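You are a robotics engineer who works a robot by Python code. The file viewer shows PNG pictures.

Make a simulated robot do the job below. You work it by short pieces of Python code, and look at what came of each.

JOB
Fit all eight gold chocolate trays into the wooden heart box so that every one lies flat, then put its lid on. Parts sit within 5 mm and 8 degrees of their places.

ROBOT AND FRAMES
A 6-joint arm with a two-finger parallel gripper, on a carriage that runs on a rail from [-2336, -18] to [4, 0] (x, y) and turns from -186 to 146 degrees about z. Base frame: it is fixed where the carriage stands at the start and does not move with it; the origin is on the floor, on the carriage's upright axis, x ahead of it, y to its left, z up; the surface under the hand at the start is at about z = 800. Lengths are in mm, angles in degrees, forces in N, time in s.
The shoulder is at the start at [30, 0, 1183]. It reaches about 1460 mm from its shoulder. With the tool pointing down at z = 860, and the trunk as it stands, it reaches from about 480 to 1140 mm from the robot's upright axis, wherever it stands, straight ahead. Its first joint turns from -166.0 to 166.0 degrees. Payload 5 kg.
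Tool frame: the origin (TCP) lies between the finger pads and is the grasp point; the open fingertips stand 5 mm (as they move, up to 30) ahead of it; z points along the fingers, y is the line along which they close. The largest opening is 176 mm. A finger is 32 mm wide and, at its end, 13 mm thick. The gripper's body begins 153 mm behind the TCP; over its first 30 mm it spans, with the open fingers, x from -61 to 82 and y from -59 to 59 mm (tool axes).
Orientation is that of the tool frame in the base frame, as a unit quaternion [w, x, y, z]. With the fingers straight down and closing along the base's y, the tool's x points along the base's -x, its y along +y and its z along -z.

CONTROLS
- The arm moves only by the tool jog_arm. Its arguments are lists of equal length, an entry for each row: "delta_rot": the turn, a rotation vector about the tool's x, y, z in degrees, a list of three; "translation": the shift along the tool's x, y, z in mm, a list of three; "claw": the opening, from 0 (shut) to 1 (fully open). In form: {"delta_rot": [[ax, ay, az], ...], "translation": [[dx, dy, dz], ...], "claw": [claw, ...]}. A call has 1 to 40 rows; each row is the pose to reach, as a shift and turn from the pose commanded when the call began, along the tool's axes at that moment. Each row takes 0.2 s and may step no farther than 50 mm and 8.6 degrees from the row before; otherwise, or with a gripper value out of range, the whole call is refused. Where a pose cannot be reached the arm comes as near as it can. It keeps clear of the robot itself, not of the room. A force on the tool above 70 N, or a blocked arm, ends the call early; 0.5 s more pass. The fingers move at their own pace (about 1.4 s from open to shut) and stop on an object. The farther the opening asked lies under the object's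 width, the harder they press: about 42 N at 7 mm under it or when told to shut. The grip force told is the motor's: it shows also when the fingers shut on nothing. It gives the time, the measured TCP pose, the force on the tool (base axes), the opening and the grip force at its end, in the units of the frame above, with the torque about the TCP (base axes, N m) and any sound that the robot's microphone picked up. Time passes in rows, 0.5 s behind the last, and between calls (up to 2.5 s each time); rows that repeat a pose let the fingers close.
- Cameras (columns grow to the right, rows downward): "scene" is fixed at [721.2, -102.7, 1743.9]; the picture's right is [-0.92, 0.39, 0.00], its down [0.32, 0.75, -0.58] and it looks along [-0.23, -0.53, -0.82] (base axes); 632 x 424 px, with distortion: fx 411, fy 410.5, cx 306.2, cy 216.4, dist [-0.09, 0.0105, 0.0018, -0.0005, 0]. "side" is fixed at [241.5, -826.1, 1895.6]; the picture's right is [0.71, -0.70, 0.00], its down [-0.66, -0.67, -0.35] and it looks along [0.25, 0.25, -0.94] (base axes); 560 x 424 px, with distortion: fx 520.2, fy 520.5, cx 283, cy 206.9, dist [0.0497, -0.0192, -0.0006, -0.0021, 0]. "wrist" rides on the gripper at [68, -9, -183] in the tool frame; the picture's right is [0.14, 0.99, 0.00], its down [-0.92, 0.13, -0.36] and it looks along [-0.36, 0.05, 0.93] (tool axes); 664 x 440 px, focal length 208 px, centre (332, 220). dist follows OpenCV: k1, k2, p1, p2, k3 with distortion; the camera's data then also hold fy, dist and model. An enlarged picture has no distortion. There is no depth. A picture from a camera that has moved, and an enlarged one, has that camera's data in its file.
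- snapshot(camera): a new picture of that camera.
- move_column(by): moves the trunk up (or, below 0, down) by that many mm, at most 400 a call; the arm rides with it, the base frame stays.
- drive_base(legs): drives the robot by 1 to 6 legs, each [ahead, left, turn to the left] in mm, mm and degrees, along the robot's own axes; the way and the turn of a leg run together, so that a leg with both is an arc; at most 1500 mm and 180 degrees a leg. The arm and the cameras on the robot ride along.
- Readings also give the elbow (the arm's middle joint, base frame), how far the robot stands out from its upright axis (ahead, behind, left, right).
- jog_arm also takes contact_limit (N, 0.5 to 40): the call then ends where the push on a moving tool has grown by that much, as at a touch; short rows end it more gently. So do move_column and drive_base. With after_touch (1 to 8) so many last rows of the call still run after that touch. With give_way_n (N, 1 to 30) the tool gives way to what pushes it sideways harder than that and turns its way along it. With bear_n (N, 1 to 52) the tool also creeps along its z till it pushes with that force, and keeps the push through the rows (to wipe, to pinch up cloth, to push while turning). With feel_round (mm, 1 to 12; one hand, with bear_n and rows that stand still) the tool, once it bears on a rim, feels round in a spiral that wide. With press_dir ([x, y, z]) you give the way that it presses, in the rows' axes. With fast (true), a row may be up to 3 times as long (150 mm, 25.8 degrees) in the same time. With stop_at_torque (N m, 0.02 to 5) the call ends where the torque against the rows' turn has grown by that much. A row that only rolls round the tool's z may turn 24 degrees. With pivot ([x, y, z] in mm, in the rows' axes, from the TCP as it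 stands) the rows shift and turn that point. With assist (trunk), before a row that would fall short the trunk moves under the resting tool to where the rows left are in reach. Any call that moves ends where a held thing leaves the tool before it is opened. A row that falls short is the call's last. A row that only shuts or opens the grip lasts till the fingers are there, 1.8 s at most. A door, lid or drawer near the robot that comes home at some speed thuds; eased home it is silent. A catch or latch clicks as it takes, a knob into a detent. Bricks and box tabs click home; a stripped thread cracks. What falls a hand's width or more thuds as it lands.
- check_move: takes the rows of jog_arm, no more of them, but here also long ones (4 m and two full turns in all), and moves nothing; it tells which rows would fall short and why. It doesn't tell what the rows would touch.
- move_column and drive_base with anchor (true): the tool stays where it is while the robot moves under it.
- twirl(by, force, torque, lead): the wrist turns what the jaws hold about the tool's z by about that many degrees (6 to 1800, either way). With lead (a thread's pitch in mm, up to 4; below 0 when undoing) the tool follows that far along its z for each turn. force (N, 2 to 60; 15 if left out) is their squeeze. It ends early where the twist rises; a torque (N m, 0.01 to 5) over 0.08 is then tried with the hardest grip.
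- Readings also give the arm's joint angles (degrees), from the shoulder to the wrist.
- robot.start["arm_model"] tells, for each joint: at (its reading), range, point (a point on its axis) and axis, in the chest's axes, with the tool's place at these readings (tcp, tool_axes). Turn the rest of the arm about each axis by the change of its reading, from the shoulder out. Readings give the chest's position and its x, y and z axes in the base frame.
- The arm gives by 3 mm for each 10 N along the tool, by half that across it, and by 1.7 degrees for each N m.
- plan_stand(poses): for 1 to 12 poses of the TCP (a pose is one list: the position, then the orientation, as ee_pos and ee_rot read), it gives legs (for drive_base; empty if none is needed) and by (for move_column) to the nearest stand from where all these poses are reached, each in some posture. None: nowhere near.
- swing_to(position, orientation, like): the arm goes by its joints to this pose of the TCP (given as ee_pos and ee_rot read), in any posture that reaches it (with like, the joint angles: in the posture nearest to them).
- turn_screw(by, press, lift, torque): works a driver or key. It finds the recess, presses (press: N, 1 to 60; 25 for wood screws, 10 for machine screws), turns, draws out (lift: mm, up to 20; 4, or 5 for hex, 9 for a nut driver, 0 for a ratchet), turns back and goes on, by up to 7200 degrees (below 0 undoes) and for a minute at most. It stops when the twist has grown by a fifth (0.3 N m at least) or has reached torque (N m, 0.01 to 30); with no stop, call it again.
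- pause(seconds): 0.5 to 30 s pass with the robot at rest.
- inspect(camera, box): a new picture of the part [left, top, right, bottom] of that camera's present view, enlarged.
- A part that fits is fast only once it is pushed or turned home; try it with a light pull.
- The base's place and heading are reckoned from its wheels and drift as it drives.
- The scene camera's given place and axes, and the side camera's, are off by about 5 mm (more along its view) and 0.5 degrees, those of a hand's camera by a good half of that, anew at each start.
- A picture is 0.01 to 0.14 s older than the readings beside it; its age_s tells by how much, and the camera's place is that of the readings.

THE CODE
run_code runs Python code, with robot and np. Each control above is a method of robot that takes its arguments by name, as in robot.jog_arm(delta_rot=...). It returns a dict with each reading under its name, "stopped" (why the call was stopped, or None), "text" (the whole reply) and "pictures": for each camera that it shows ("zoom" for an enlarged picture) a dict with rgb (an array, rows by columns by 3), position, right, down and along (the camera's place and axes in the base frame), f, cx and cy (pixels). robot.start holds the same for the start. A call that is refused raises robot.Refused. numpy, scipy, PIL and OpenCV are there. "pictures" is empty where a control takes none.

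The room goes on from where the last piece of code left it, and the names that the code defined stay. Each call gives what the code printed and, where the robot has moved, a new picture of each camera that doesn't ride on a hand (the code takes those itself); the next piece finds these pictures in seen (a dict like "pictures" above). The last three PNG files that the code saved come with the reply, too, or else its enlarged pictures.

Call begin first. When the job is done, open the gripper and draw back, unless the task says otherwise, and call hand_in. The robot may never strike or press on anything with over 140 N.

Request:
begin()

```text
The code runs in /workdir/runs/start0.
t: 0.0
ee_pos: [35.9, -841.8, 1128.4]
ee_rot: [0.0, 0.0, 1.0, 0.0]
contact_force: [-0.1, 0.8, -1.2]
moment: [0.01, -0.01, 0.0]
opening: 175.8
finger_force: 0.1
joint angles: [89.6, 36.3, 0.0, 86.5, 0.0, 57.1, -89.5]
elbow: [33.6, -422.4, 1679.8]
trunk travel left (down, up): [-150.0, 200.0]
robot x, y, heading: [0.3, 0.1, -0.2]
stands out: [247.0, 2567.0, 351.0, 960.0]
chest position: [0.3, -1.2, 1183.2]
chest axes: [[1.0, 0.0, 0.0], [0.0, 1.0, 0.0], [0.0, 0.0, 1.0]]
at 0 s; pictures: scene, side
```

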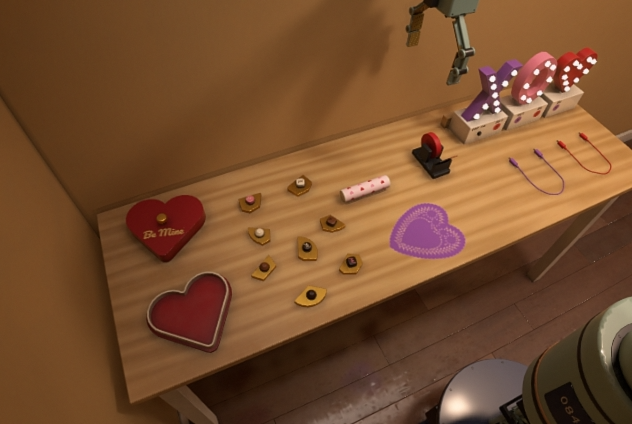

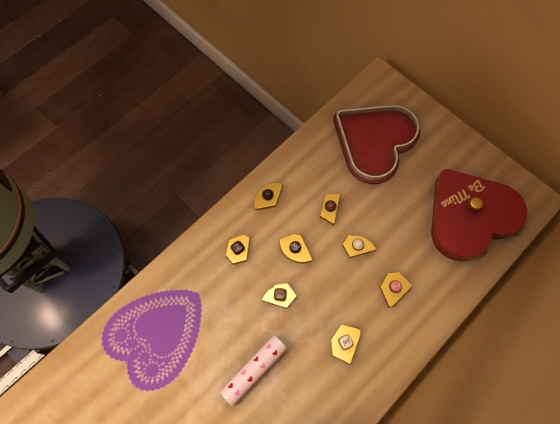

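```python
import numpy as np, cv2
from PIL import Image
print({k:v for k,v in robot.start.items() if k not in('pictures','text')})
for k,p in robot.start['pictures'].items():
    print(k,{a:b for a,b in p.items() if a!='rgb'})
r=robot.inspect(camera='side',box=[210,160,430,380]); Image.fromarray(r['pictures']['zoom']['rgb']).save('a.png')
print(r['pictures']['zoom']['rgb'].shape,{a:b for a,b in r['pictures']['zoom'].items() if a!='rgb'})
r=robot.inspect(camera='side',box=[320,80,540,280]); Image.fromarray(r['pictures']['zoom']['rgb']).save('b.png')
r=robot.snapshot(camera='wrist'); Image.fromarray(r['pictures']['wrist']['rgb']).save('c.png')
print({a:b for a,b in r['pictures']['wrist'].items() if a!='rgb'})
```

```text
{'stopped': None, 't': 0.0, 'ee_pos': [35.9, -841.8, 1128.4], 'ee_rot': [0.0, 0.0, 1.0, 0.0], 'contact_force': [-0.1, 0.8, -1.2], 'moment': [0.01, -0.01, 0.0], 'opening': 175.8, 'finger_force': 0.1, 'joint angles': [89.6, 36.3, 0.0, 86.5, 0.0, 57.1, -89.5], 'elbow': [33.6, -422.4, 1679.8], 'trunk travel left (down, up)': [-150.0, 200.0], 'robot x, y, heading': [0.3, 0.1, -0.2], 'stands out': [247.0, 2567.0, 351.0, 960.0], 'chest position': [0.3, -1.2, 1183.2], 'chest axes': [[1.0, 0.0, 0.0], [0.0, 1.0, 0.0], [0.0, 0.0, 1.0]], 'arm_model': {'at': [89.55, 36.31, 0.0, 86.55, -0.01, 57.14, -89.55], 'range': [[-164.0, 164.0], [-84.0, 118.0], [0.0, 0.0], [2.0, 147.0], [-164.0, 164.0], [-115.0, 115.0], [-172.0, 172.0]], 'point': [[30.0, 0.0, -178.0], [30.0, 0.0, 0.0], [30.9, -115.4, 157.0], [33.3, -420.9, 496.8], [34.5, -571.7, 453.0], [36.6, -840.5, 279.5], [36.6, -840.5, 209.5]], 'axis': [[0.0, 0.0, -1.0], [1.0, 0.0078, 0.0], [0.0, 0.0, 0.0], [1.0, 0.0078, 0.0], [0.0066, -0.8401, -0.5425], [1.0, 0.0079, -0.0001], [-0.0001, -0.0001, -1.0]], 'slides': [False, False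, False, False, False, False, False], 'tcp': [36.5, -840.5, -53.5], 'tool_axes': [[-1.0, 0.0001, 0.0001], [0.0001, 1.0, -0.0001], [-0.0001, -0.0001, -1.0]]}}
scene {'position': array([ 721.2, -102.7, 1743.9]), 'right': array([-0.9198,  0.3924,  0.    ]), 'down': array([ 0.32  ,  0.7501, -0.5787]), 'along': array([-0.2271, -0.5323, -0.8155]), 'f': 411.0, 'cx': 306.2, 'cy': 216.4, 'fy': 410.5, 'dist': array([-0.09  ,  0.0105,  0.0018, -0.0005,  0.    ]), 'model': 'radial', 'age_s': 0.104}
wrist {'position': array([ -30.1, -849.9, 1312.2]), 'right': array([-1.371e-01,  9.905e-01, -1.000e-04]), 'down': array([0.9231, 0.1278, 0.3626]), 'along': array([ 0.3591,  0.0497, -0.932 ]), 'f': 207.7, 'cx': 332.0, 'cy': 220.0, 'age_s': 0.107}
side {'position': array([ 241.5, -826.1, 1895.6]), 'right': array([ 0.7104, -0.7038,  0.    ]), 'down': array([-0.659 , -0.6652, -0.351 ]), 'along': array([ 0.2471,  0.2494, -0.9364]), 'f': 520.2, 'cx': 283.0, 'cy': 206.9, 'fy': 520.5, 'dist': array([ 0.0497, -0.0192, -0.0006, -0.0021,  0.    ]), 'model': 'radial', 'age_s': 0.086}
(420, 560, 3) {'position': array([ 241.5, -826.1, 1895.6]), 'right': array([ 0.7104, -0.7038,  0.    ]), 'down': array([-0.659 , -0.6652, -0.351 ]), 'along': array([ 0.2471,  0.2494, -0.9364]), 'f': 997.4, 'cx': 209.1, 'cy': 89.8, 'age_s': 0.086}
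{'position': array([ -30.1, -849.9, 1312.2]), 'right': array([-1.371e-01,  9.905e-01, -1.000e-04]), 'down': array([0.9231, 0.1278, 0.3626]), 'along': array([ 0.3591,  0.0497, -0.932 ]), 'f': 207.7, 'cx': 332.0, 'cy': 220.0, 'age_s': 0.107}
at 0 s; pictures: a.png, b.png, c.png
```

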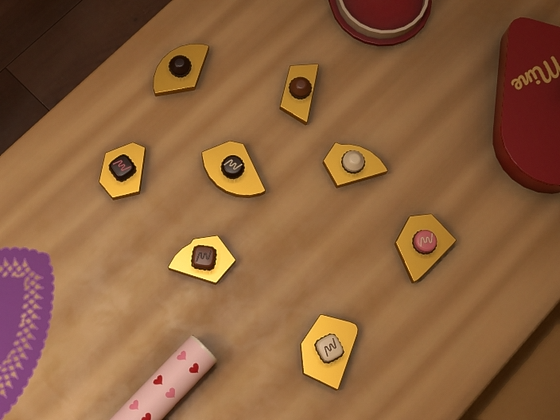

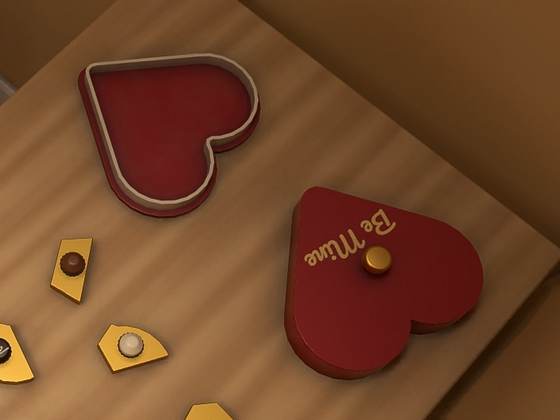

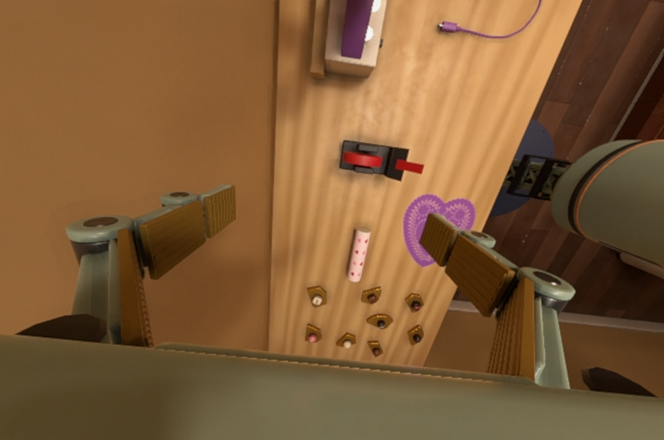

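```python
from scipy.spatial.transform import Rotation as Rot
def cam_R(p):
    return np.array([p['right'],p['down'],p['along']],float)
def proj(p,P):
    P=np.asarray(P,float); sh=P.shape[:-1]
    c=(P.reshape(-1,3)-np.asarray(p['position']))@cam_R(p).T
    x=c[:,0]/c[:,2]; y=c[:,1]/c[:,2]
    if 'dist' in p and p['dist'] is not None:
        k1,k2,p1,p2,k3=p['dist']; r2=x*x+y*y; f=1+k1*r2+k2*r2**2+k3*r2**3
        x,y=x*f+2*p1*x*y+p2*(r2+2*x*x), y*f+p1*(r2+2*y*y)+2*p2*x*y
    u=p['f']*x+p['cx']; v=p.get('fy',p['f'])*y+p['cy']
    return np.stack([u,v],-1).reshape(sh+(2,))
def ray(p,uv):
    uv=np.asarray(uv,float).reshape(-1,2)
    K=np.array([[p['f'],0,p['cx']],[0,p.get('fy',p['f']),p['cy']],[0,0,1]])
    d=np.array(p['dist'],float) if 'dist' in p else np.zeros(5)
    n=cv2.undistortPoints(uv.reshape(-1,1,2),K,d).reshape(-1,2)
    return np.c_[n,np.ones(len(n))]@cam_R(p)
def back(p,uv,z):
    d=ray(p,uv); o=np.asarray(p['position'])
    return o+d*((z-o[2])/d[:,2])[:,None]
def rect(p,x0,x1,y0,y1,z,s):
    # image: columns = +x, rows = -y
    xs=x0+(np.arange(int((x1-x0)*s))+0.5)/s; ys=y1-(np.arange(int((y1-y0)*s))+0.5)/s
    X,Y=np.meshgrid(xs,ys); uv=proj(p,np.stack([X,Y,np.full_like(X,z)],-1)).astype(np.float32)
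    return cv2.remap(p['rgb'],uv[...,0],uv[...,1],cv2.INTER_CUBIC)
def grid(im,x0,x1,y0,y1,s,step=50):
    im=im.copy()
    for x in np.arange(np.ceil(x0/step)*step,x1,step):
        c=int((x-x0)*s); cv2.line(im,(c,0),(c,8),(255,255,255),1); cv2.putText(im,str(int(x)),(c+2,20),0,0.4,(255,255,255),1)
    for y in np.arange(np.ceil(y0/step)*step,y1,step):
        r=int((y1-y)*s); cv2.line(im,(0,r),(8,r),(255,255,255),1); cv2.putText(im,str(int(y)),(10,r+4),0,0.4,(255,255,255),1)
    return im
def save(im,n): Image.fromarray(im).save(n)
S0=robot.start['pictures']['side']; C0=robot.start['pictures']['scene']
save(grid(rect(S0,200,1050,-1100,-400,800,1.2),200,1050,-1100,-400,1.2),'a.png')
save(grid(rect(C0,200,1050,-1100,-400,800,1.2),200,1050,-1100,-400,1.2),'b.png')
```

```text
at 0 s; pictures: a.png, b.png
```

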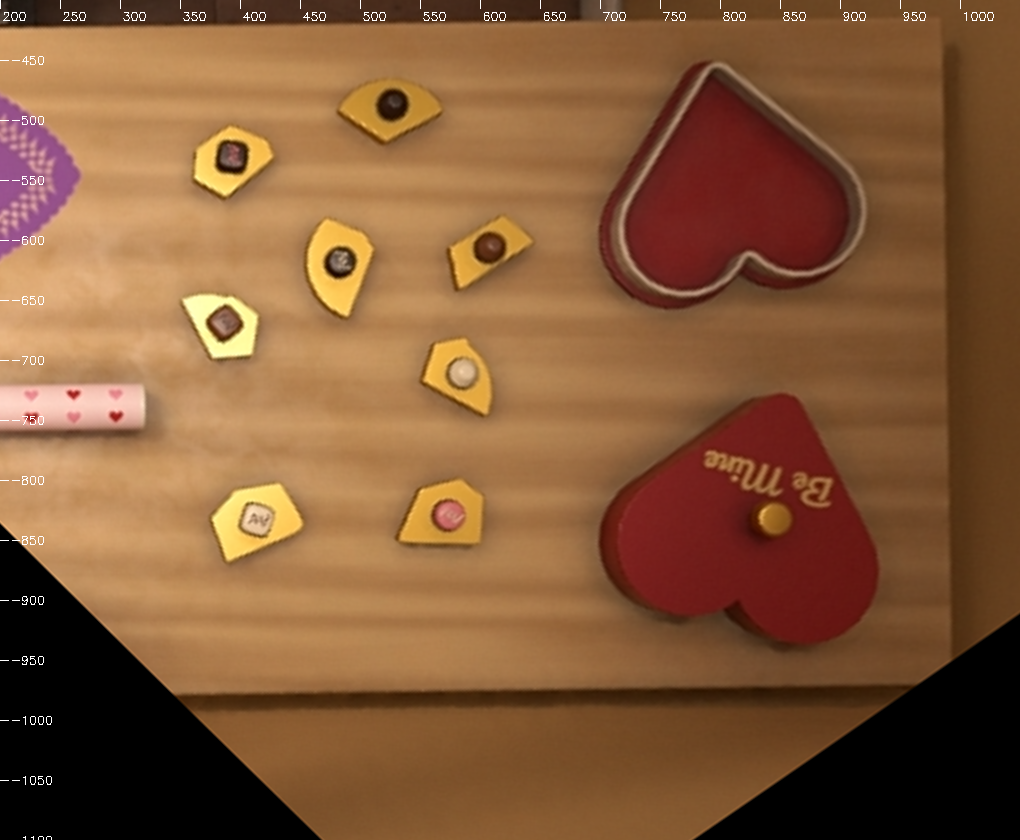

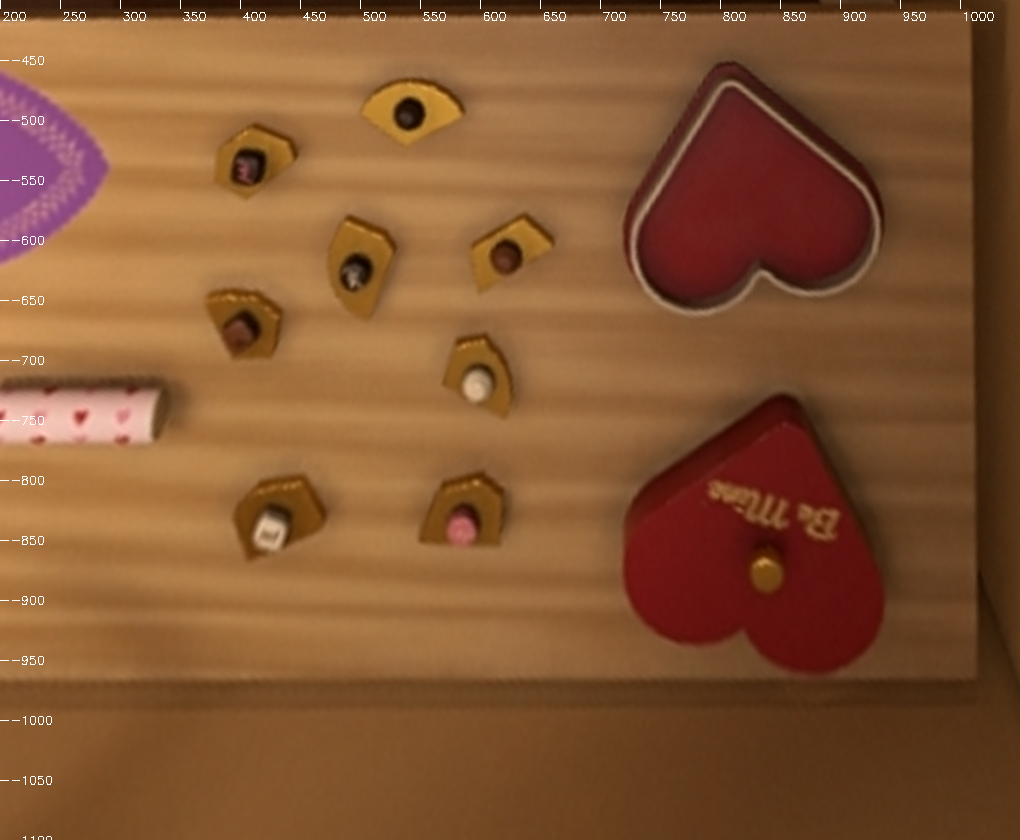

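```python
def q2R(q): return Rot.from_quat([q[1],q[2],q[3],q[0]])
def R2q(R):
    q=R.as_quat(); return [float(q[3]),float(q[0]),float(q[1]),float(q[2])]
RD=q2R([0,0,1,0])
def Rdown(yaw): return Rot.from_euler('z',yaw,degrees=True)*RD
last=dict(robot.start)
def pose(r=None):
    r=r or last
    return np.array(r['ee_pos'],float), q2R(r['ee_rot'])
for P in [(820,-850,860),(820,-850,960),(810,-560,830),(810,-560,1000),(400,-530,820)]:
    for yaw in (0,90,180,-90):
        r=robot.plan_stand(poses=[list(P)+R2q(Rdown(yaw))])
        print(P,yaw,r['text'] if r else r)
```

```text
(820, -850, 860) 0 legs: None
by: None
(820, -850, 860) 90 legs: None
by: None
(820, -850, 860) 180 legs: None
by: None
(820, -850, 860) -90 legs: None
by: None
(820, -850, 960) 0 legs: None
by: None
(820, -850, 960) 90 legs: None
by: None
(820, -850, 960) 180 legs: None
by: None
(820, -850, 960) -90 legs: None
by: None
(810, -560, 830) 0 legs: []
by: 0.0
(810, -560, 830) 90 legs: []
by: 0.0
(810, -560, 830) 180 legs: []
by: 0.0
(810, -560, 830) -90 legs: []
by: 0.0
(810, -560, 1000) 0 legs: []
by: 100.0
(810, -560, 1000) 90 legs: []
by: 100.0
(810, -560, 1000) 180 legs: []
by: 100.0
(810, -560, 1000) -90 legs: []
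by: 100.0
(400, -530, 820) 0 legs: []
by: 0.0
(400, -530, 820) 90 legs: []
by: 0.0
(400, -530, 820) 180 legs: []
by: 0.0
(400, -530, 820) -90 legs: []
by: 0.0
at 0 s; pictures: scene, side
```

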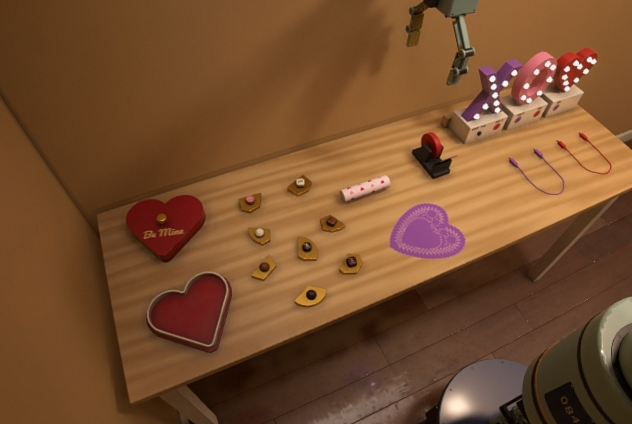

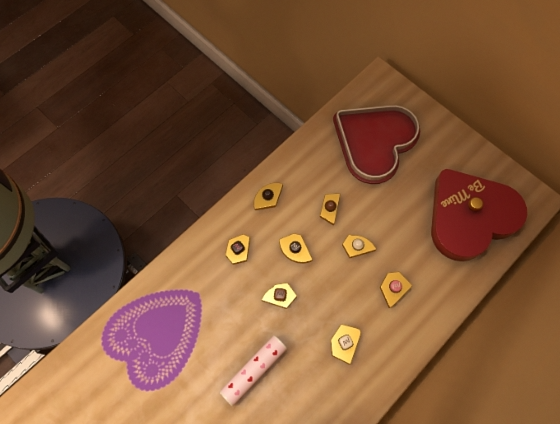

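```python
from scipy.spatial.transform import Slerp
claw_cmd=1.0
def upd(r):
    global last
    if r.get('ee_pos') is not None: last=r
    return r
def brief(r):
    p,R=pose(r); M=R.as_matrix(); yaw=np.degrees(np.arctan2(-M[1,0],-M[0,0])); tilt=np.degrees(np.arccos(min(1,-M[2,2])))
    return f"t={r['t']} pos={r['ee_pos']} yaw={yaw:.2f} tilt={tilt:.2f} F={r['contact_force']} M={r['moment']} open={r['opening']} gf={r['finger_force']} stop={r['stopped']} j={r['joint angles']}"
def rows_to(P,R,step=30,astep=6,claw=None,base=None,ease=True):
    p0,R0=base or pose()
    dt=R0.inv().apply(np.array(P,float)-p0); dr=(R0.inv()*R).as_rotvec(degrees=True)
    n=max(1,int(np.ceil(max(np.linalg.norm(dt)/step,np.linalg.norm(dr)/astep))))
    f=np.arange(1,n+1)/n
    c=claw_cmd if claw is None else claw
    return dict(delta_rot=[list(map(float,dr*k)) for k in f],translation=[list(map(float,dt*k)) for k in f],claw=[float(c)]*n)
def move(P,R=None,step=30,astep=6,claw=None,show=True,**kw):
    global claw_cmd
    if R is None: R=pose()[1]
    if not isinstance(R,Rot): R=Rdown(R)
    if claw is not None: claw_cmd=claw
    rows=rows_to(P,R,step,astep)
    assert len(rows['claw'])<=40,len(rows['claw'])
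    r=upd(robot.jog_arm(**rows,**kw))
    if show or r['stopped']: print(brief(r))
    return r
def wrist():
    r=robot.snapshot(camera='wrist'); return r['pictures']['wrist']
def zoom(box,cam='wrist'):
    r=robot.inspect(camera=cam,box=[int(b) for b in box]); return r['pictures']['zoom']
rows=rows_to([480,-660,1000],Rdown(0))
print(robot.check_move(**rows)['text'])
r=move([480,-660,1000],0)
print(r['text'])
W=wrist(); save(W['rgb'],'a.png')
save(grid(rect(W,200,1050,-1100,-400,800,1.2),200,1050,-1100,-400,1.2),'b.png')
```

```text
every row is in reach
t=3.9 pos=[480.6, -659.0, 1000.1] yaw=-0.00 tilt=0.58 F=[-0.8, -0.2, 0.0] M=[-0.04, 0.0, 0.0] open=175.8 gf=0.2 stop=None j=[55.4, 40.0, 0.0, 98.0, -0.7, 42.2, -54.9]
t: 3.9
ee_pos: [480.6, -659.0, 1000.1]
ee_rot: [-0.005, 0.0, 1.0, -0.001]
contact_force: [-0.8, -0.2, 0.0]
moment: [-0.04, 0.0, 0.0]
opening: 175.8
finger_force: 0.2
joint angles: [55.4, 40.0, 0.0, 98.0, -0.7, 42.2, -54.9]
elbow: [287.7, -374.3, 1651.2]
joints allow a turn about the tool's z of: [220.0, -110.0]
trunk travel left (down, up): [-150.0, 200.0]
robot x, y, heading: [0.2, 0.1, -0.2]
stands out: [553.0, 2567.0, 351.0, 779.0]
chest position: [0.1, -1.1, 1183.2]
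chest axes: [[1.0, -0.0001, 0.0001], [0.0001, 1.0, -0.0001], [-0.0001, 0.0001, 1.0]]
at 4 s; pictures: scene, side, a.png, b.png
```

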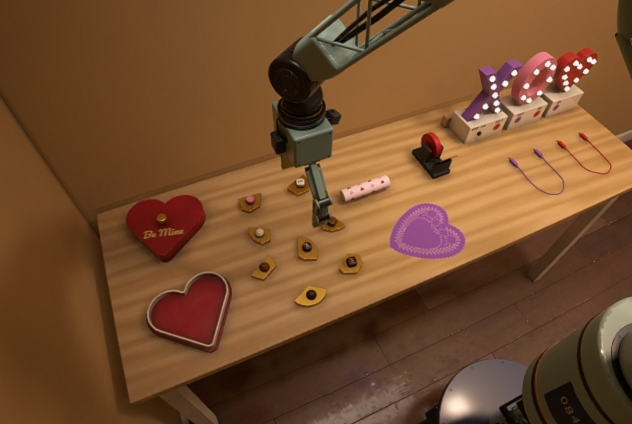

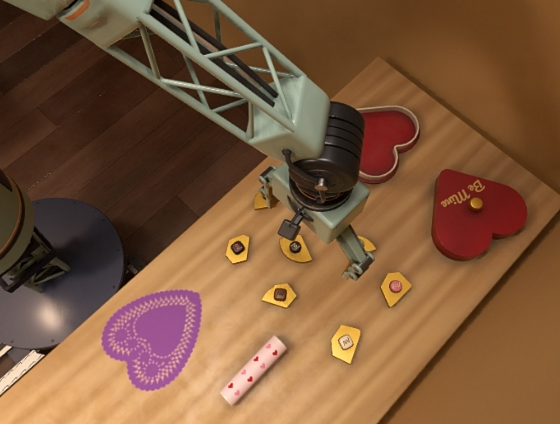

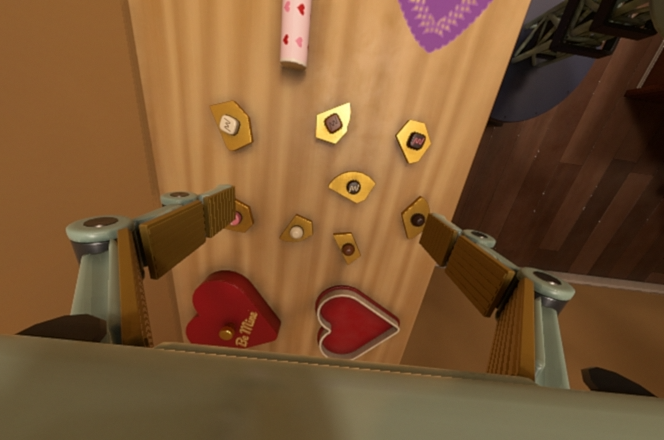

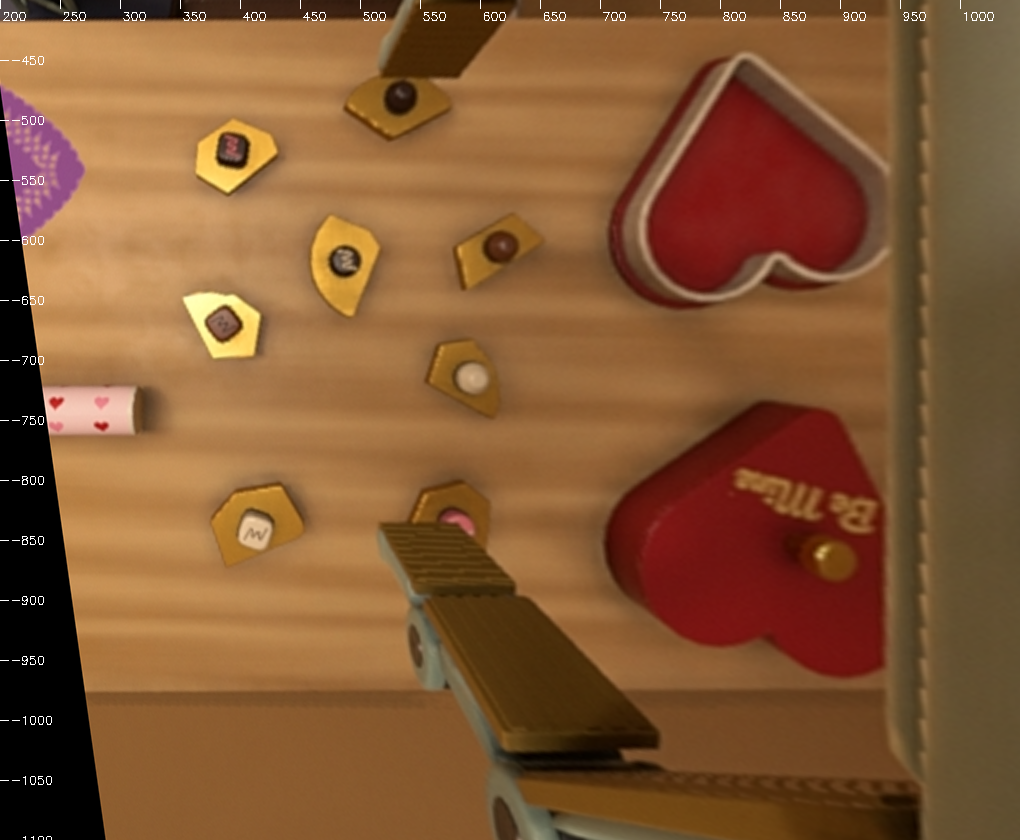

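```python
T0={'A':(527,-490),'B':(392,-533),'C':(485,-619),'D':(608,-607),'E':(387,-670),'F':(586,-712),'G':(414,-835),'H':(575,-830)}
def zoom_at(P,half=60,W=None):
    W=W or wrist()
    P=np.array(P,float)
    pts=np.array([[P[0]+half*np.cos(a),P[1]+half*np.sin(a),P[2]] for a in np.linspace(0,2*np.pi,16)])
    uv=proj(W,pts); lo=uv.min(0); hi=uv.max(0); c=(lo+hi)/2
    w=max(hi[0]-lo[0],(hi[1]-lo[1])*664/440); h=w*440/664
    x0=np.clip(c[0]-w/2,0,664-w); y0=np.clip(c[1]-h/2,0,440-h)
    Z=zoom([round(x0),round(y0),round(x0+w),round(y0+h)])
    Z['ee']=pose()
    return Z
views={k:[] for k in T0}
allv=[]
for k in 'CDABEGHF':
    x,y=T0[k]
    move([x+66,y+9,890],0,show=False)
    robot.pause(seconds=0.5)
    Z=zoom_at([x,y,805],55); views[k].append(Z)
    print(k,Z['rgb'].shape,Z['f'],Z['position'],Z['cx'],Z['cy'])
def tile(ims,nc):
    ims=list(ims)
    while len(ims)%nc: ims.append(np.zeros_like(ims[0]))
    return np.vstack([np.hstack(ims[i:i+nc]) for i in range(0,len(ims),nc)])
def trect(Z,c,z,h=55,s=4): return rect(Z,c[0]-h,c[0]+h,c[1]-h,c[1]+h,z,s)
save(tile([trect(views[k][0],T0[k],805) for k in 'ABCD'],2),'a.png')
save(tile([trect(views[k][0],T0[k],805) for k in 'EFGH'],2),'b.png')
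save(views['F'][0]['rgb'],'c.png')
```

```text
C (440, 664, 3) 931.8 [ 480.7 -621.  1073.6] 327.5 601.4
D (440, 664, 3) 923.1 [ 606.8 -605.7 1072.2] 336.4 595.6
A (440, 664, 3) 942.1 [ 522.7 -487.8 1074.1] 341.1 589.7
B (440, 664, 3) 931.8 [ 395.4 -536.  1073. ] 336.5 605.8
E (440, 664, 3) 932.5 [ 386.1 -667.9 1072.9] 338.7 588.2
G (440, 664, 3) 942.1 [ 411.5 -833.3 1073.5] 327.5 594.2
H (440, 664, 3) 931.8 [ 571.5 -826.7 1072.7] 332.0 594.6
F (440, 664, 3) 923.1 [ 583.7 -712.3 1070.7] 334.2 591.1
at 19 s; pictures: scene, side, a.png, b.png, c.png
```

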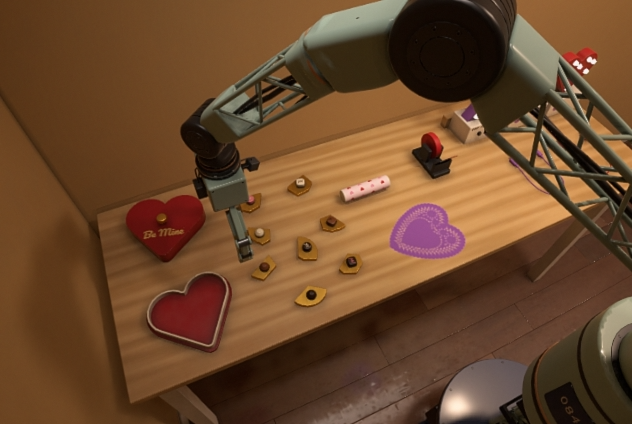

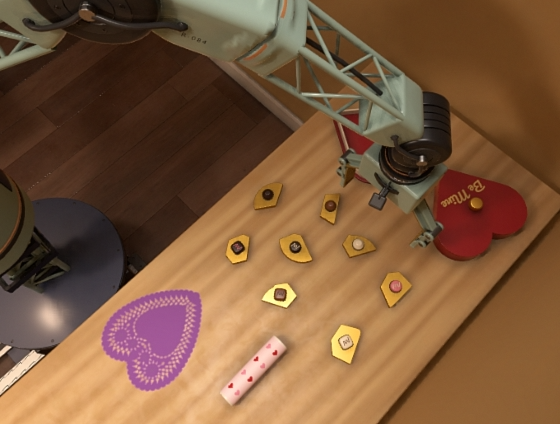

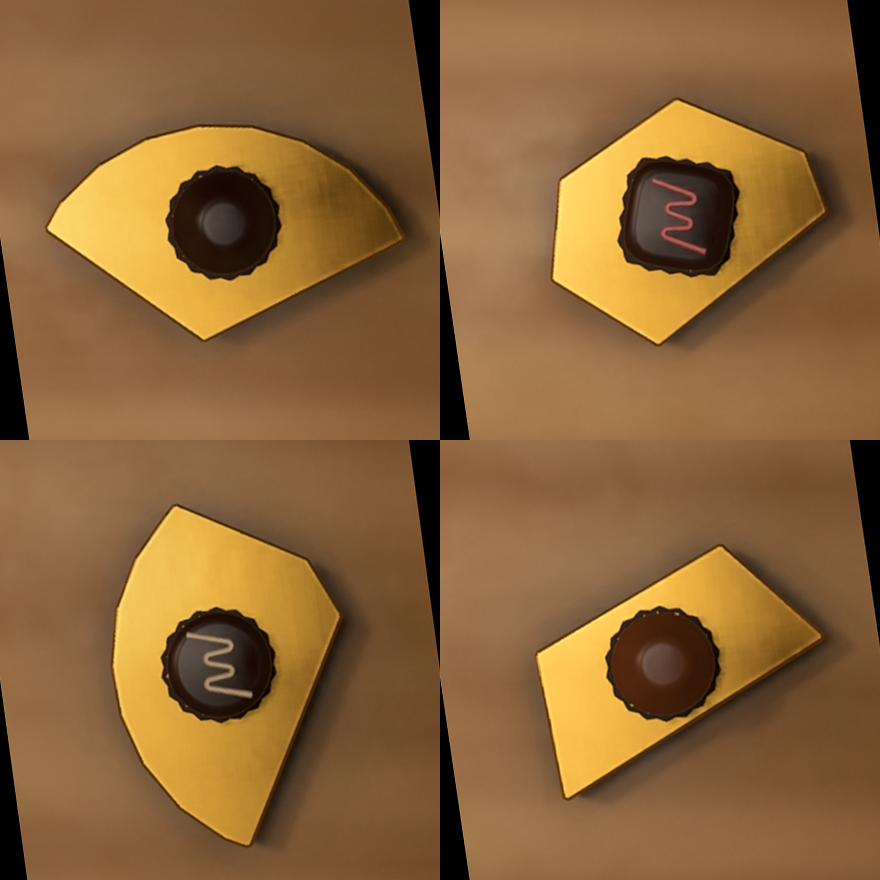

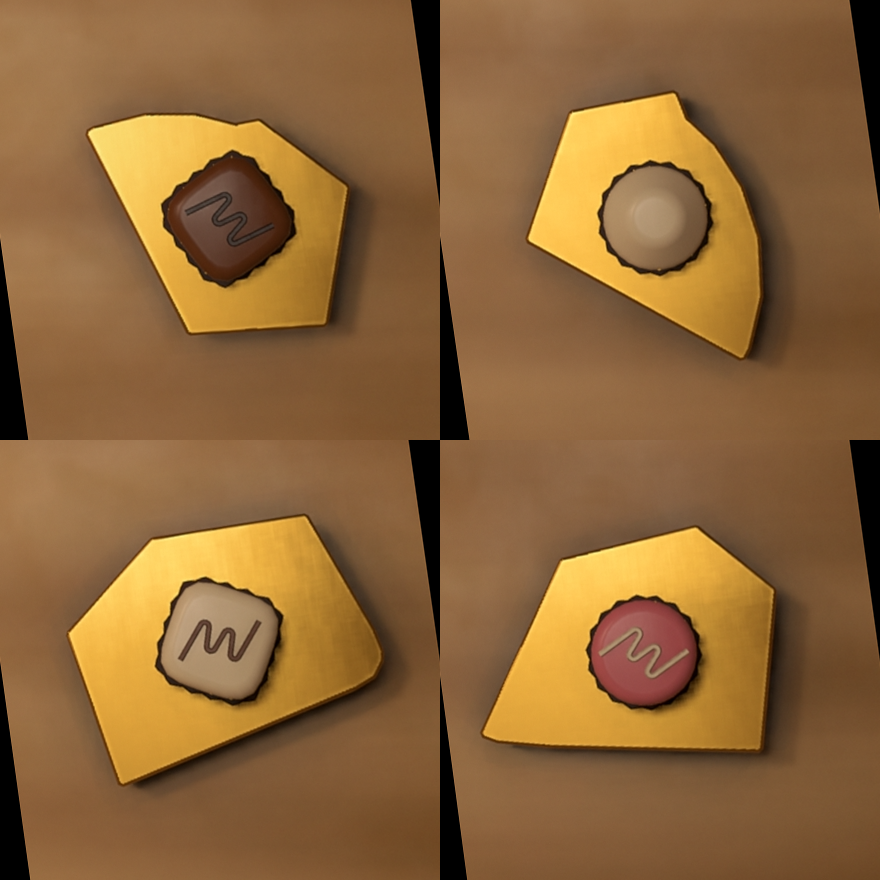

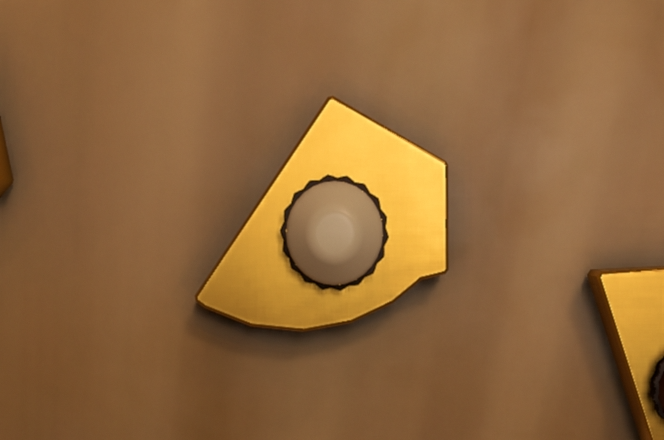

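```python
def cam_over(c,yaw,z,off=(0,0)):
    R=Rdown(yaw); o=R.apply([68,-9,-183])
    return [c[0]+off[0]-o[0],c[1]+off[1]-o[1],z]
calv=[]
for yaw,z,off in [(0,890,(-70,0)),(0,890,(70,0)),(0,890,(0,60)),(0,890,(0,-60)),(90,890,(0,0)),(0,950,(0,0)),(-90,890,(0,0)),(-180,890,(0,0))]:
    if yaw==-180: yaw=-179
    move(cam_over(T0['C'],yaw,z,off),yaw,show=False)
    upd(robot.pause(seconds=0.7))
    W=wrist()
    Z=zoom_at([*T0['C'],805],55,W); calv.append(Z)
    print(brief(last),Z['position'])
save(tile([trect(Z,T0['C'],805) for Z in calv[:4]],2),'a.png')
save(tile([trect(Z,T0['C'],805) for Z in calv[4:]],2),'b.png')
```

```text
t=21.9 pos=[484.2, -610.6, 891.4] yaw=-0.34 tilt=0.36 F=[-0.1, -0.1, -0.2] M=[0.0, -0.02, 0.0] open=175.8 gf=0.0 stop=None j=[53.5, 44.9, 0.0, 105.5, 0.6, 29.9, -53.8] [ 415.8 -620.2 1074.4]
t=24.2 pos=[621.8, -607.7, 890.9] yaw=0.23 tilt=0.11 F=[-0.1, 0.4, 0.9] M=[0.0, 0.02, -0.01] open=175.8 gf=0.1 stop=None j=[45.8, 49.8, 0.0, 92.2, 0.1, 38.2, -46.1] [ 554.7 -618.1 1073.9]
t=25.9 pos=[552.1, -553.2, 888.9] yaw=0.11 tilt=0.26 F=[0.1, 0.1, -0.4] M=[0.01, -0.01, 0.01] open=175.8 gf=0.1 stop=None j=[46.7, 45.1, 0.0, 105.5, 0.1, 29.7, -47.0] [ 485.3 -563.4 1070.4]
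t=27.8 pos=[554.9, -667.9, 891.4] yaw=-0.11 tilt=0.16 F=[-0.1, 0.4, 0.3] M=[-0.02, 0.02, -0.01] open=175.8 gf=0.0 stop=None j=[51.9, 49.7, 0.0, 92.4, -0.2, 37.9, -51.5] [ 485.1 -675.8 1075. ]
t=32.1 pos=[475.1, -551.4, 887.7] yaw=90.00 tilt=0.58 F=[0.0, 0.9, 0.3] M=[0.0, -0.02, -0.03] open=175.8 gf=0.0 stop=None j=[51.2, 42.5, 0.0, 113.3, 0.3, 23.8, -141.5] [ 483.7 -617.2 1070.5]
t=36.4 pos=[552.3, -610.0, 950.2] yaw=0.23 tilt=0.49 F=[0.0, 0.3, -0.6] M=[0.03, 0.03, 0.03] open=175.8 gf=0.1 stop=None j=[49.3, 43.3, 0.0, 98.5, -0.2, 38.6, -49.4] [ 486.4 -618.8 1131.5]
t=40.7 pos=[494.0, -687.0, 891.9] yaw=-90.16 tilt=0.26 F=[-0.4, 1.1, 0.3] M=[0.01, -0.03, -0.01] open=175.8 gf=0.0 stop=None j=[55.9, 48.5, 0.0, 95.7, -0.2, 35.6, 34.4] [ 485.9 -617.9 1072.9]
t=44.8 pos=[416.3, -629.4, 889.1] yaw=-178.97 tilt=0.47 F=[0.5, -0.1, -0.3] M=[0.0, 0.0, 0.01] open=175.8 gf=0.0 stop=None j=[58.3, 43.8, 0.0, 109.1, -0.2, 26.7, 120.8] [ 486.4 -617.2 1071.1]
at 45 s; pictures: scene, side, a.png, b.png
```

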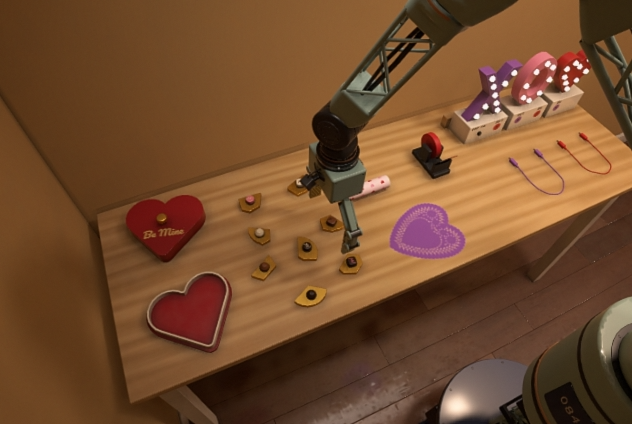

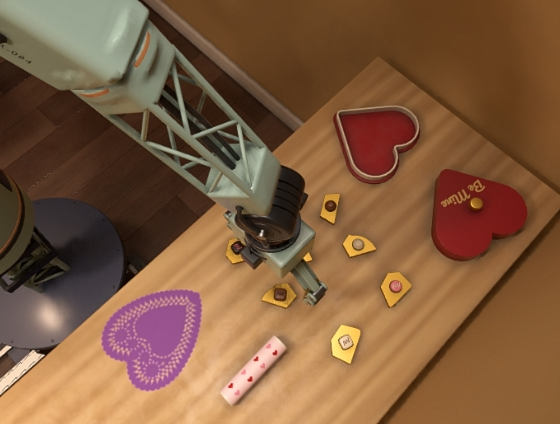

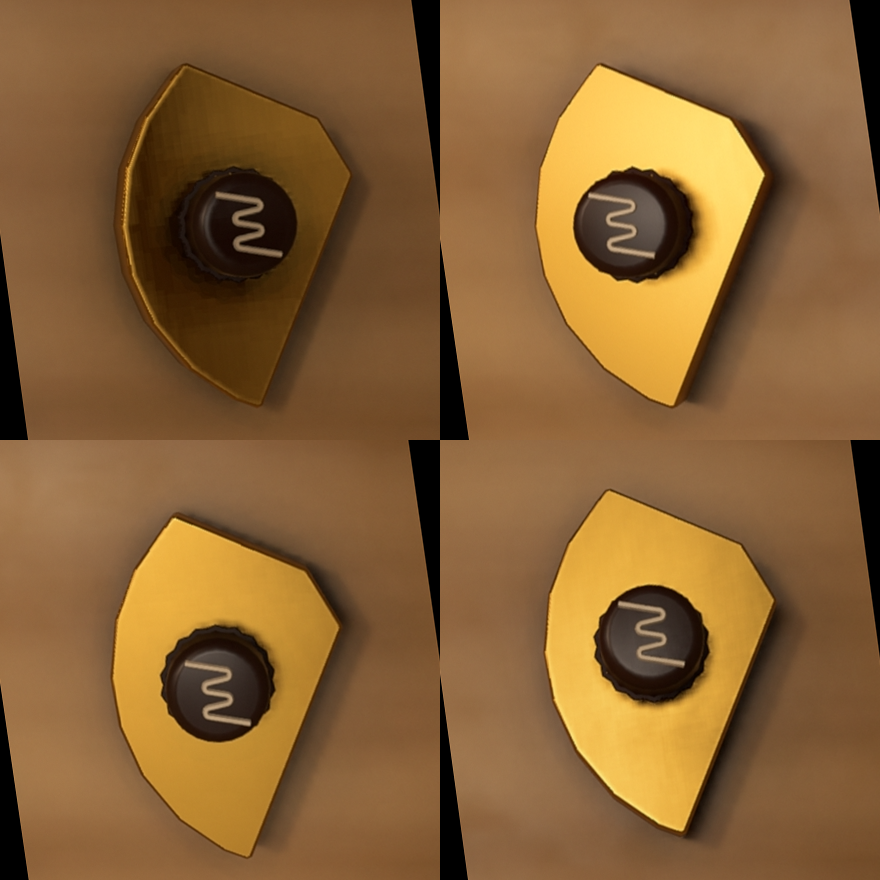

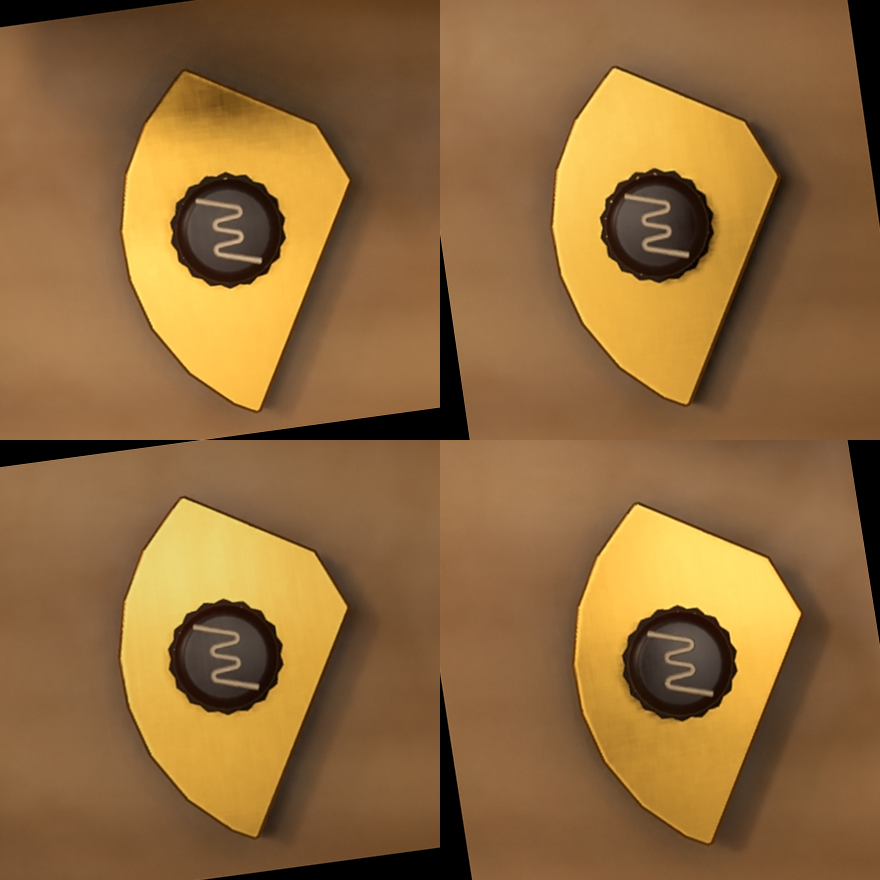

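```python
CMD=None
log=[]
def resync():
    global CMD,log
    CMD=pose(); log=[]
def go(P=None,R=None,step=30,astep=6,claw=None,show=True,hold=0,**kw):
    global claw_cmd,CMD
    if P is None: P=CMD[0]
    if R is None: R=CMD[1]
    if not isinstance(R,Rot): R=Rdown(R)
    if claw is not None: claw_cmd=claw
    rows=rows_to(P,R,step,astep,base=CMD)
    for k in rows: rows[k]+=[rows[k][-1]]*hold
    assert len(rows['claw'])<=40,len(rows['claw'])
    r=upd(robot.jog_arm(**rows,**kw))
    if r['stopped']: resync()
    else:
        CMD=(np.array(P,float),R); log.append((CMD,pose(r)))
    if show or r['stopped']: print(brief(r))
    return r
resync()
go([485,-740,900],0,claw=28/176,hold=2)
ims=[]
for i in range(6):
    go([485+5,-740+5,905],0,show=False)
    r=go([485,-740,900],0,hold=2,show=False)
    W=wrist(); Z=zoom([332,60,443,133]); ims.append(Z)
    print(r['ee_pos'],r['ee_rot'],W['position'],W['along'],r['joint angles'])
g0=cv2.cvtColor(ims[0]['rgb'],cv2.COLOR_RGB2GRAY).astype(np.float32)
for Z in ims[1:]:
    print(cv2.phaseCorrelate(g0,cv2.cvtColor(Z['rgb'],cv2.COLOR_RGB2GRAY).astype(np.float32)))
save(W['rgb'],'a.png'); save(ims[0]['rgb'],'b.png')
```

```text
t=51.3 pos=[486.3, -740.2, 899.1] yaw=-0.11 tilt=0.49 F=[-0.3, 0.8, 0.0] M=[0.0, -0.03, -0.03] open=27.5 gf=0.1 stop=None j=[58.3, 50.7, 0.0, 88.6, -0.2, 41.1, -58.2]
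[487.1, -740.2, 899.9] [-0.003, 0.001, 1.0, 0.003] [ 419.4 -749.9 1080.1] [ 0.3546  0.0542 -0.9335] [58.3, 50.7, 0.0, 88.7, -0.1, 41.0, -58.1]
[487.2, -741.1, 898.8] [-0.003, 0.001, 1.0, 0.003] [ 419.9 -750.3 1080.1] [ 0.3546  0.0547 -0.9334] [58.3, 50.7, 0.0, 88.5, -0.1, 41.1, -58.1]
[486.6, -739.2, 899.1] [-0.003, 0.001, 1.0, 0.002] [ 419.5 -749.4 1080.3] [ 0.3546  0.0542 -0.9335] [58.3, 50.7, 0.0, 88.7, -0.1, 41.0, -58.1]
[486.7, -739.8, 898.7] [-0.003, 0.001, 1.0, 0.002] [ 419.1 -749.6 1079.9] [ 0.3547  0.0544 -0.9334] [58.3, 50.7, 0.0, 88.7, -0.1, 41.0, -58.1]
[485.0, -738.0, 898.8] [-0.003, 0.0, 1.0, 0.003] [ 418.6 -749.8 1081.4] [ 0.3549  0.0557 -0.9333] [58.3, 50.6, 0.0, 88.9, -0.1, 40.9, -58.2]
[485.1, -738.9, 899.6] [-0.003, 0.0, 1.0, 0.003] [ 419.1 -749.5 1081.4] [ 0.3549  0.0557 -0.9333] [58.3, 50.6, 0.0, 88.9, -0.1, 40.9, -58.2]
((2.3763246209273348, -1.3342402251022634), 1.025952073286394)
((-1.8545851467235366, -0.5952416424259468), 1.0098428351257074)
((-1.8871148590860685, 1.3895582013015257), 0.9069382724086934)
((-6.185562541529805, 6.759400887938483), 0.7386104086793499)
((-6.2345422782638025, 3.4369734235199587), 0.7336884279353137)
at 59 s; pictures: scene, side, a.png, b.png
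```

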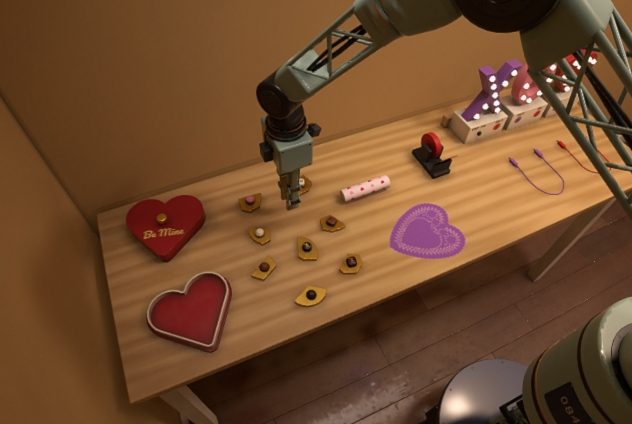

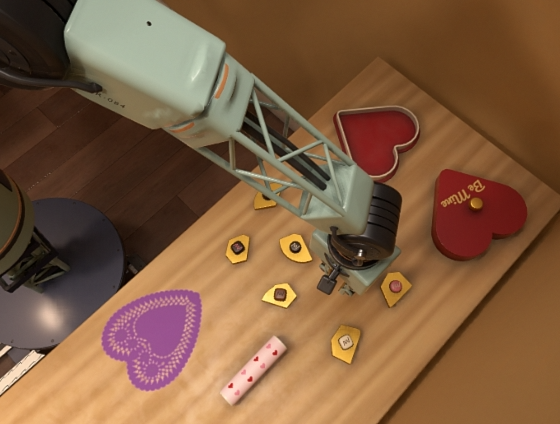

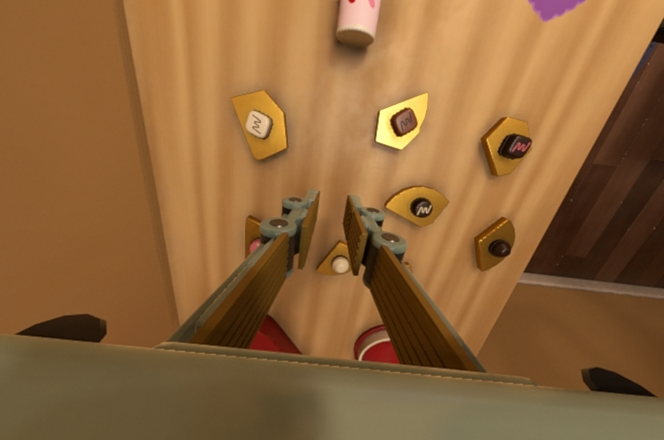

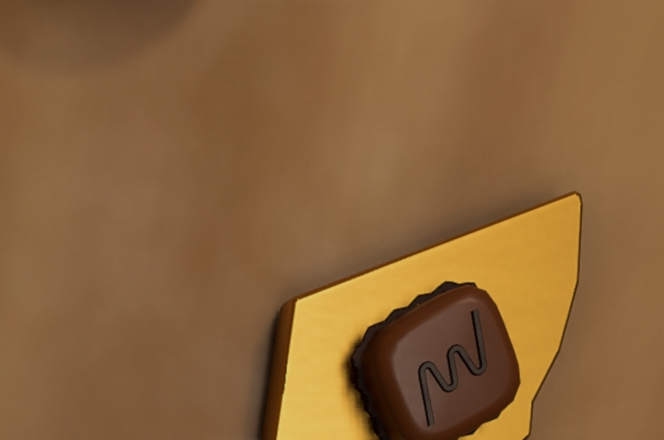

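```python
go([485,-740,860],0,hold=1)
r=go([485,-740,815],0,step=2,contact_limit=3)
print(r['text'])
W=wrist(); print(W['position'],W['along']); Wtouch=W
Z=zoom([260,150,420,290]); save(Z['rgb'],'a.png')
r=upd(robot.pause(seconds=1)); print(brief(r))
Z=zoom([250,160,340,230],'scene'); save(Z['rgb'],'b.png')
```

```text
t=60.5 pos=[485.2, -740.2, 857.5] yaw=0.00 tilt=0.49 F=[0.4, -0.2, 0.2] M=[-0.01, 0.04, 0.0] open=27.5 gf=0.1 stop=None j=[58.3, 53.3, 0.0, 89.0, -0.2, 38.1, -58.1]
t=64.3 pos=[487.5, -739.9, 830.3] yaw=0.00 tilt=0.41 F=[-1.0, 0.8, 0.4] M=[-0.03, -0.01, -0.02] open=27.5 gf=0.0 stop=stopped in row 17: the force on the tool changed by as much as was asked; the commanded pose now lies on the row's line, as far along as the tool got j=[58.3, 55.2, 0.0, 88.9, -0.2, 36.2, -58.1]
t: 64.3
ee_pos: [487.5, -739.9, 830.3]
ee_rot: [-0.003, 0.0, 1.0, 0.002]
contact_force: [-1.0, 0.8, 0.4]
moment: [-0.03, -0.01, -0.02]
opening: 27.5
finger_force: 0.0
joint angles: [58.3, 55.2, 0.0, 88.9, -0.2, 36.2, -58.1]
elbow: [324.3, -475.0, 1517.5]
joints allow a turn about the tool's z of: [230.0, -110.0]
trunk travel left (down, up): [-150.0, 200.0]
robot x, y, heading: [0.3, 0.1, -0.2]
stands out: [556.0, 2567.0, 351.0, 814.0]
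chest position: [0.3, -1.2, 1183.2]
chest axes: [[1.0, 0.0, 0.0], [0.0, 1.0, 0.0], [0.0, 0.0, 1.0]]
stopped in row 17: the force on the tool changed by as much as was asked; the commanded pose now lies on the row's line, as far along as the tool got
[ 420.  -749.5 1011.7] [ 0.356   0.0536 -0.9329]
t=65.3 pos=[487.5, -739.9, 830.3] yaw=0.00 tilt=0.49 F=[0.0, 0.3, 0.5] M=[-0.03, -0.03, 0.0] open=27.5 gf=0.0 stop=None j=[58.3, 55.2, 0.0, 88.9, -0.2, 36.3, -58.1]
at 65 s; pictures: scene, side, a.png, b.png
```

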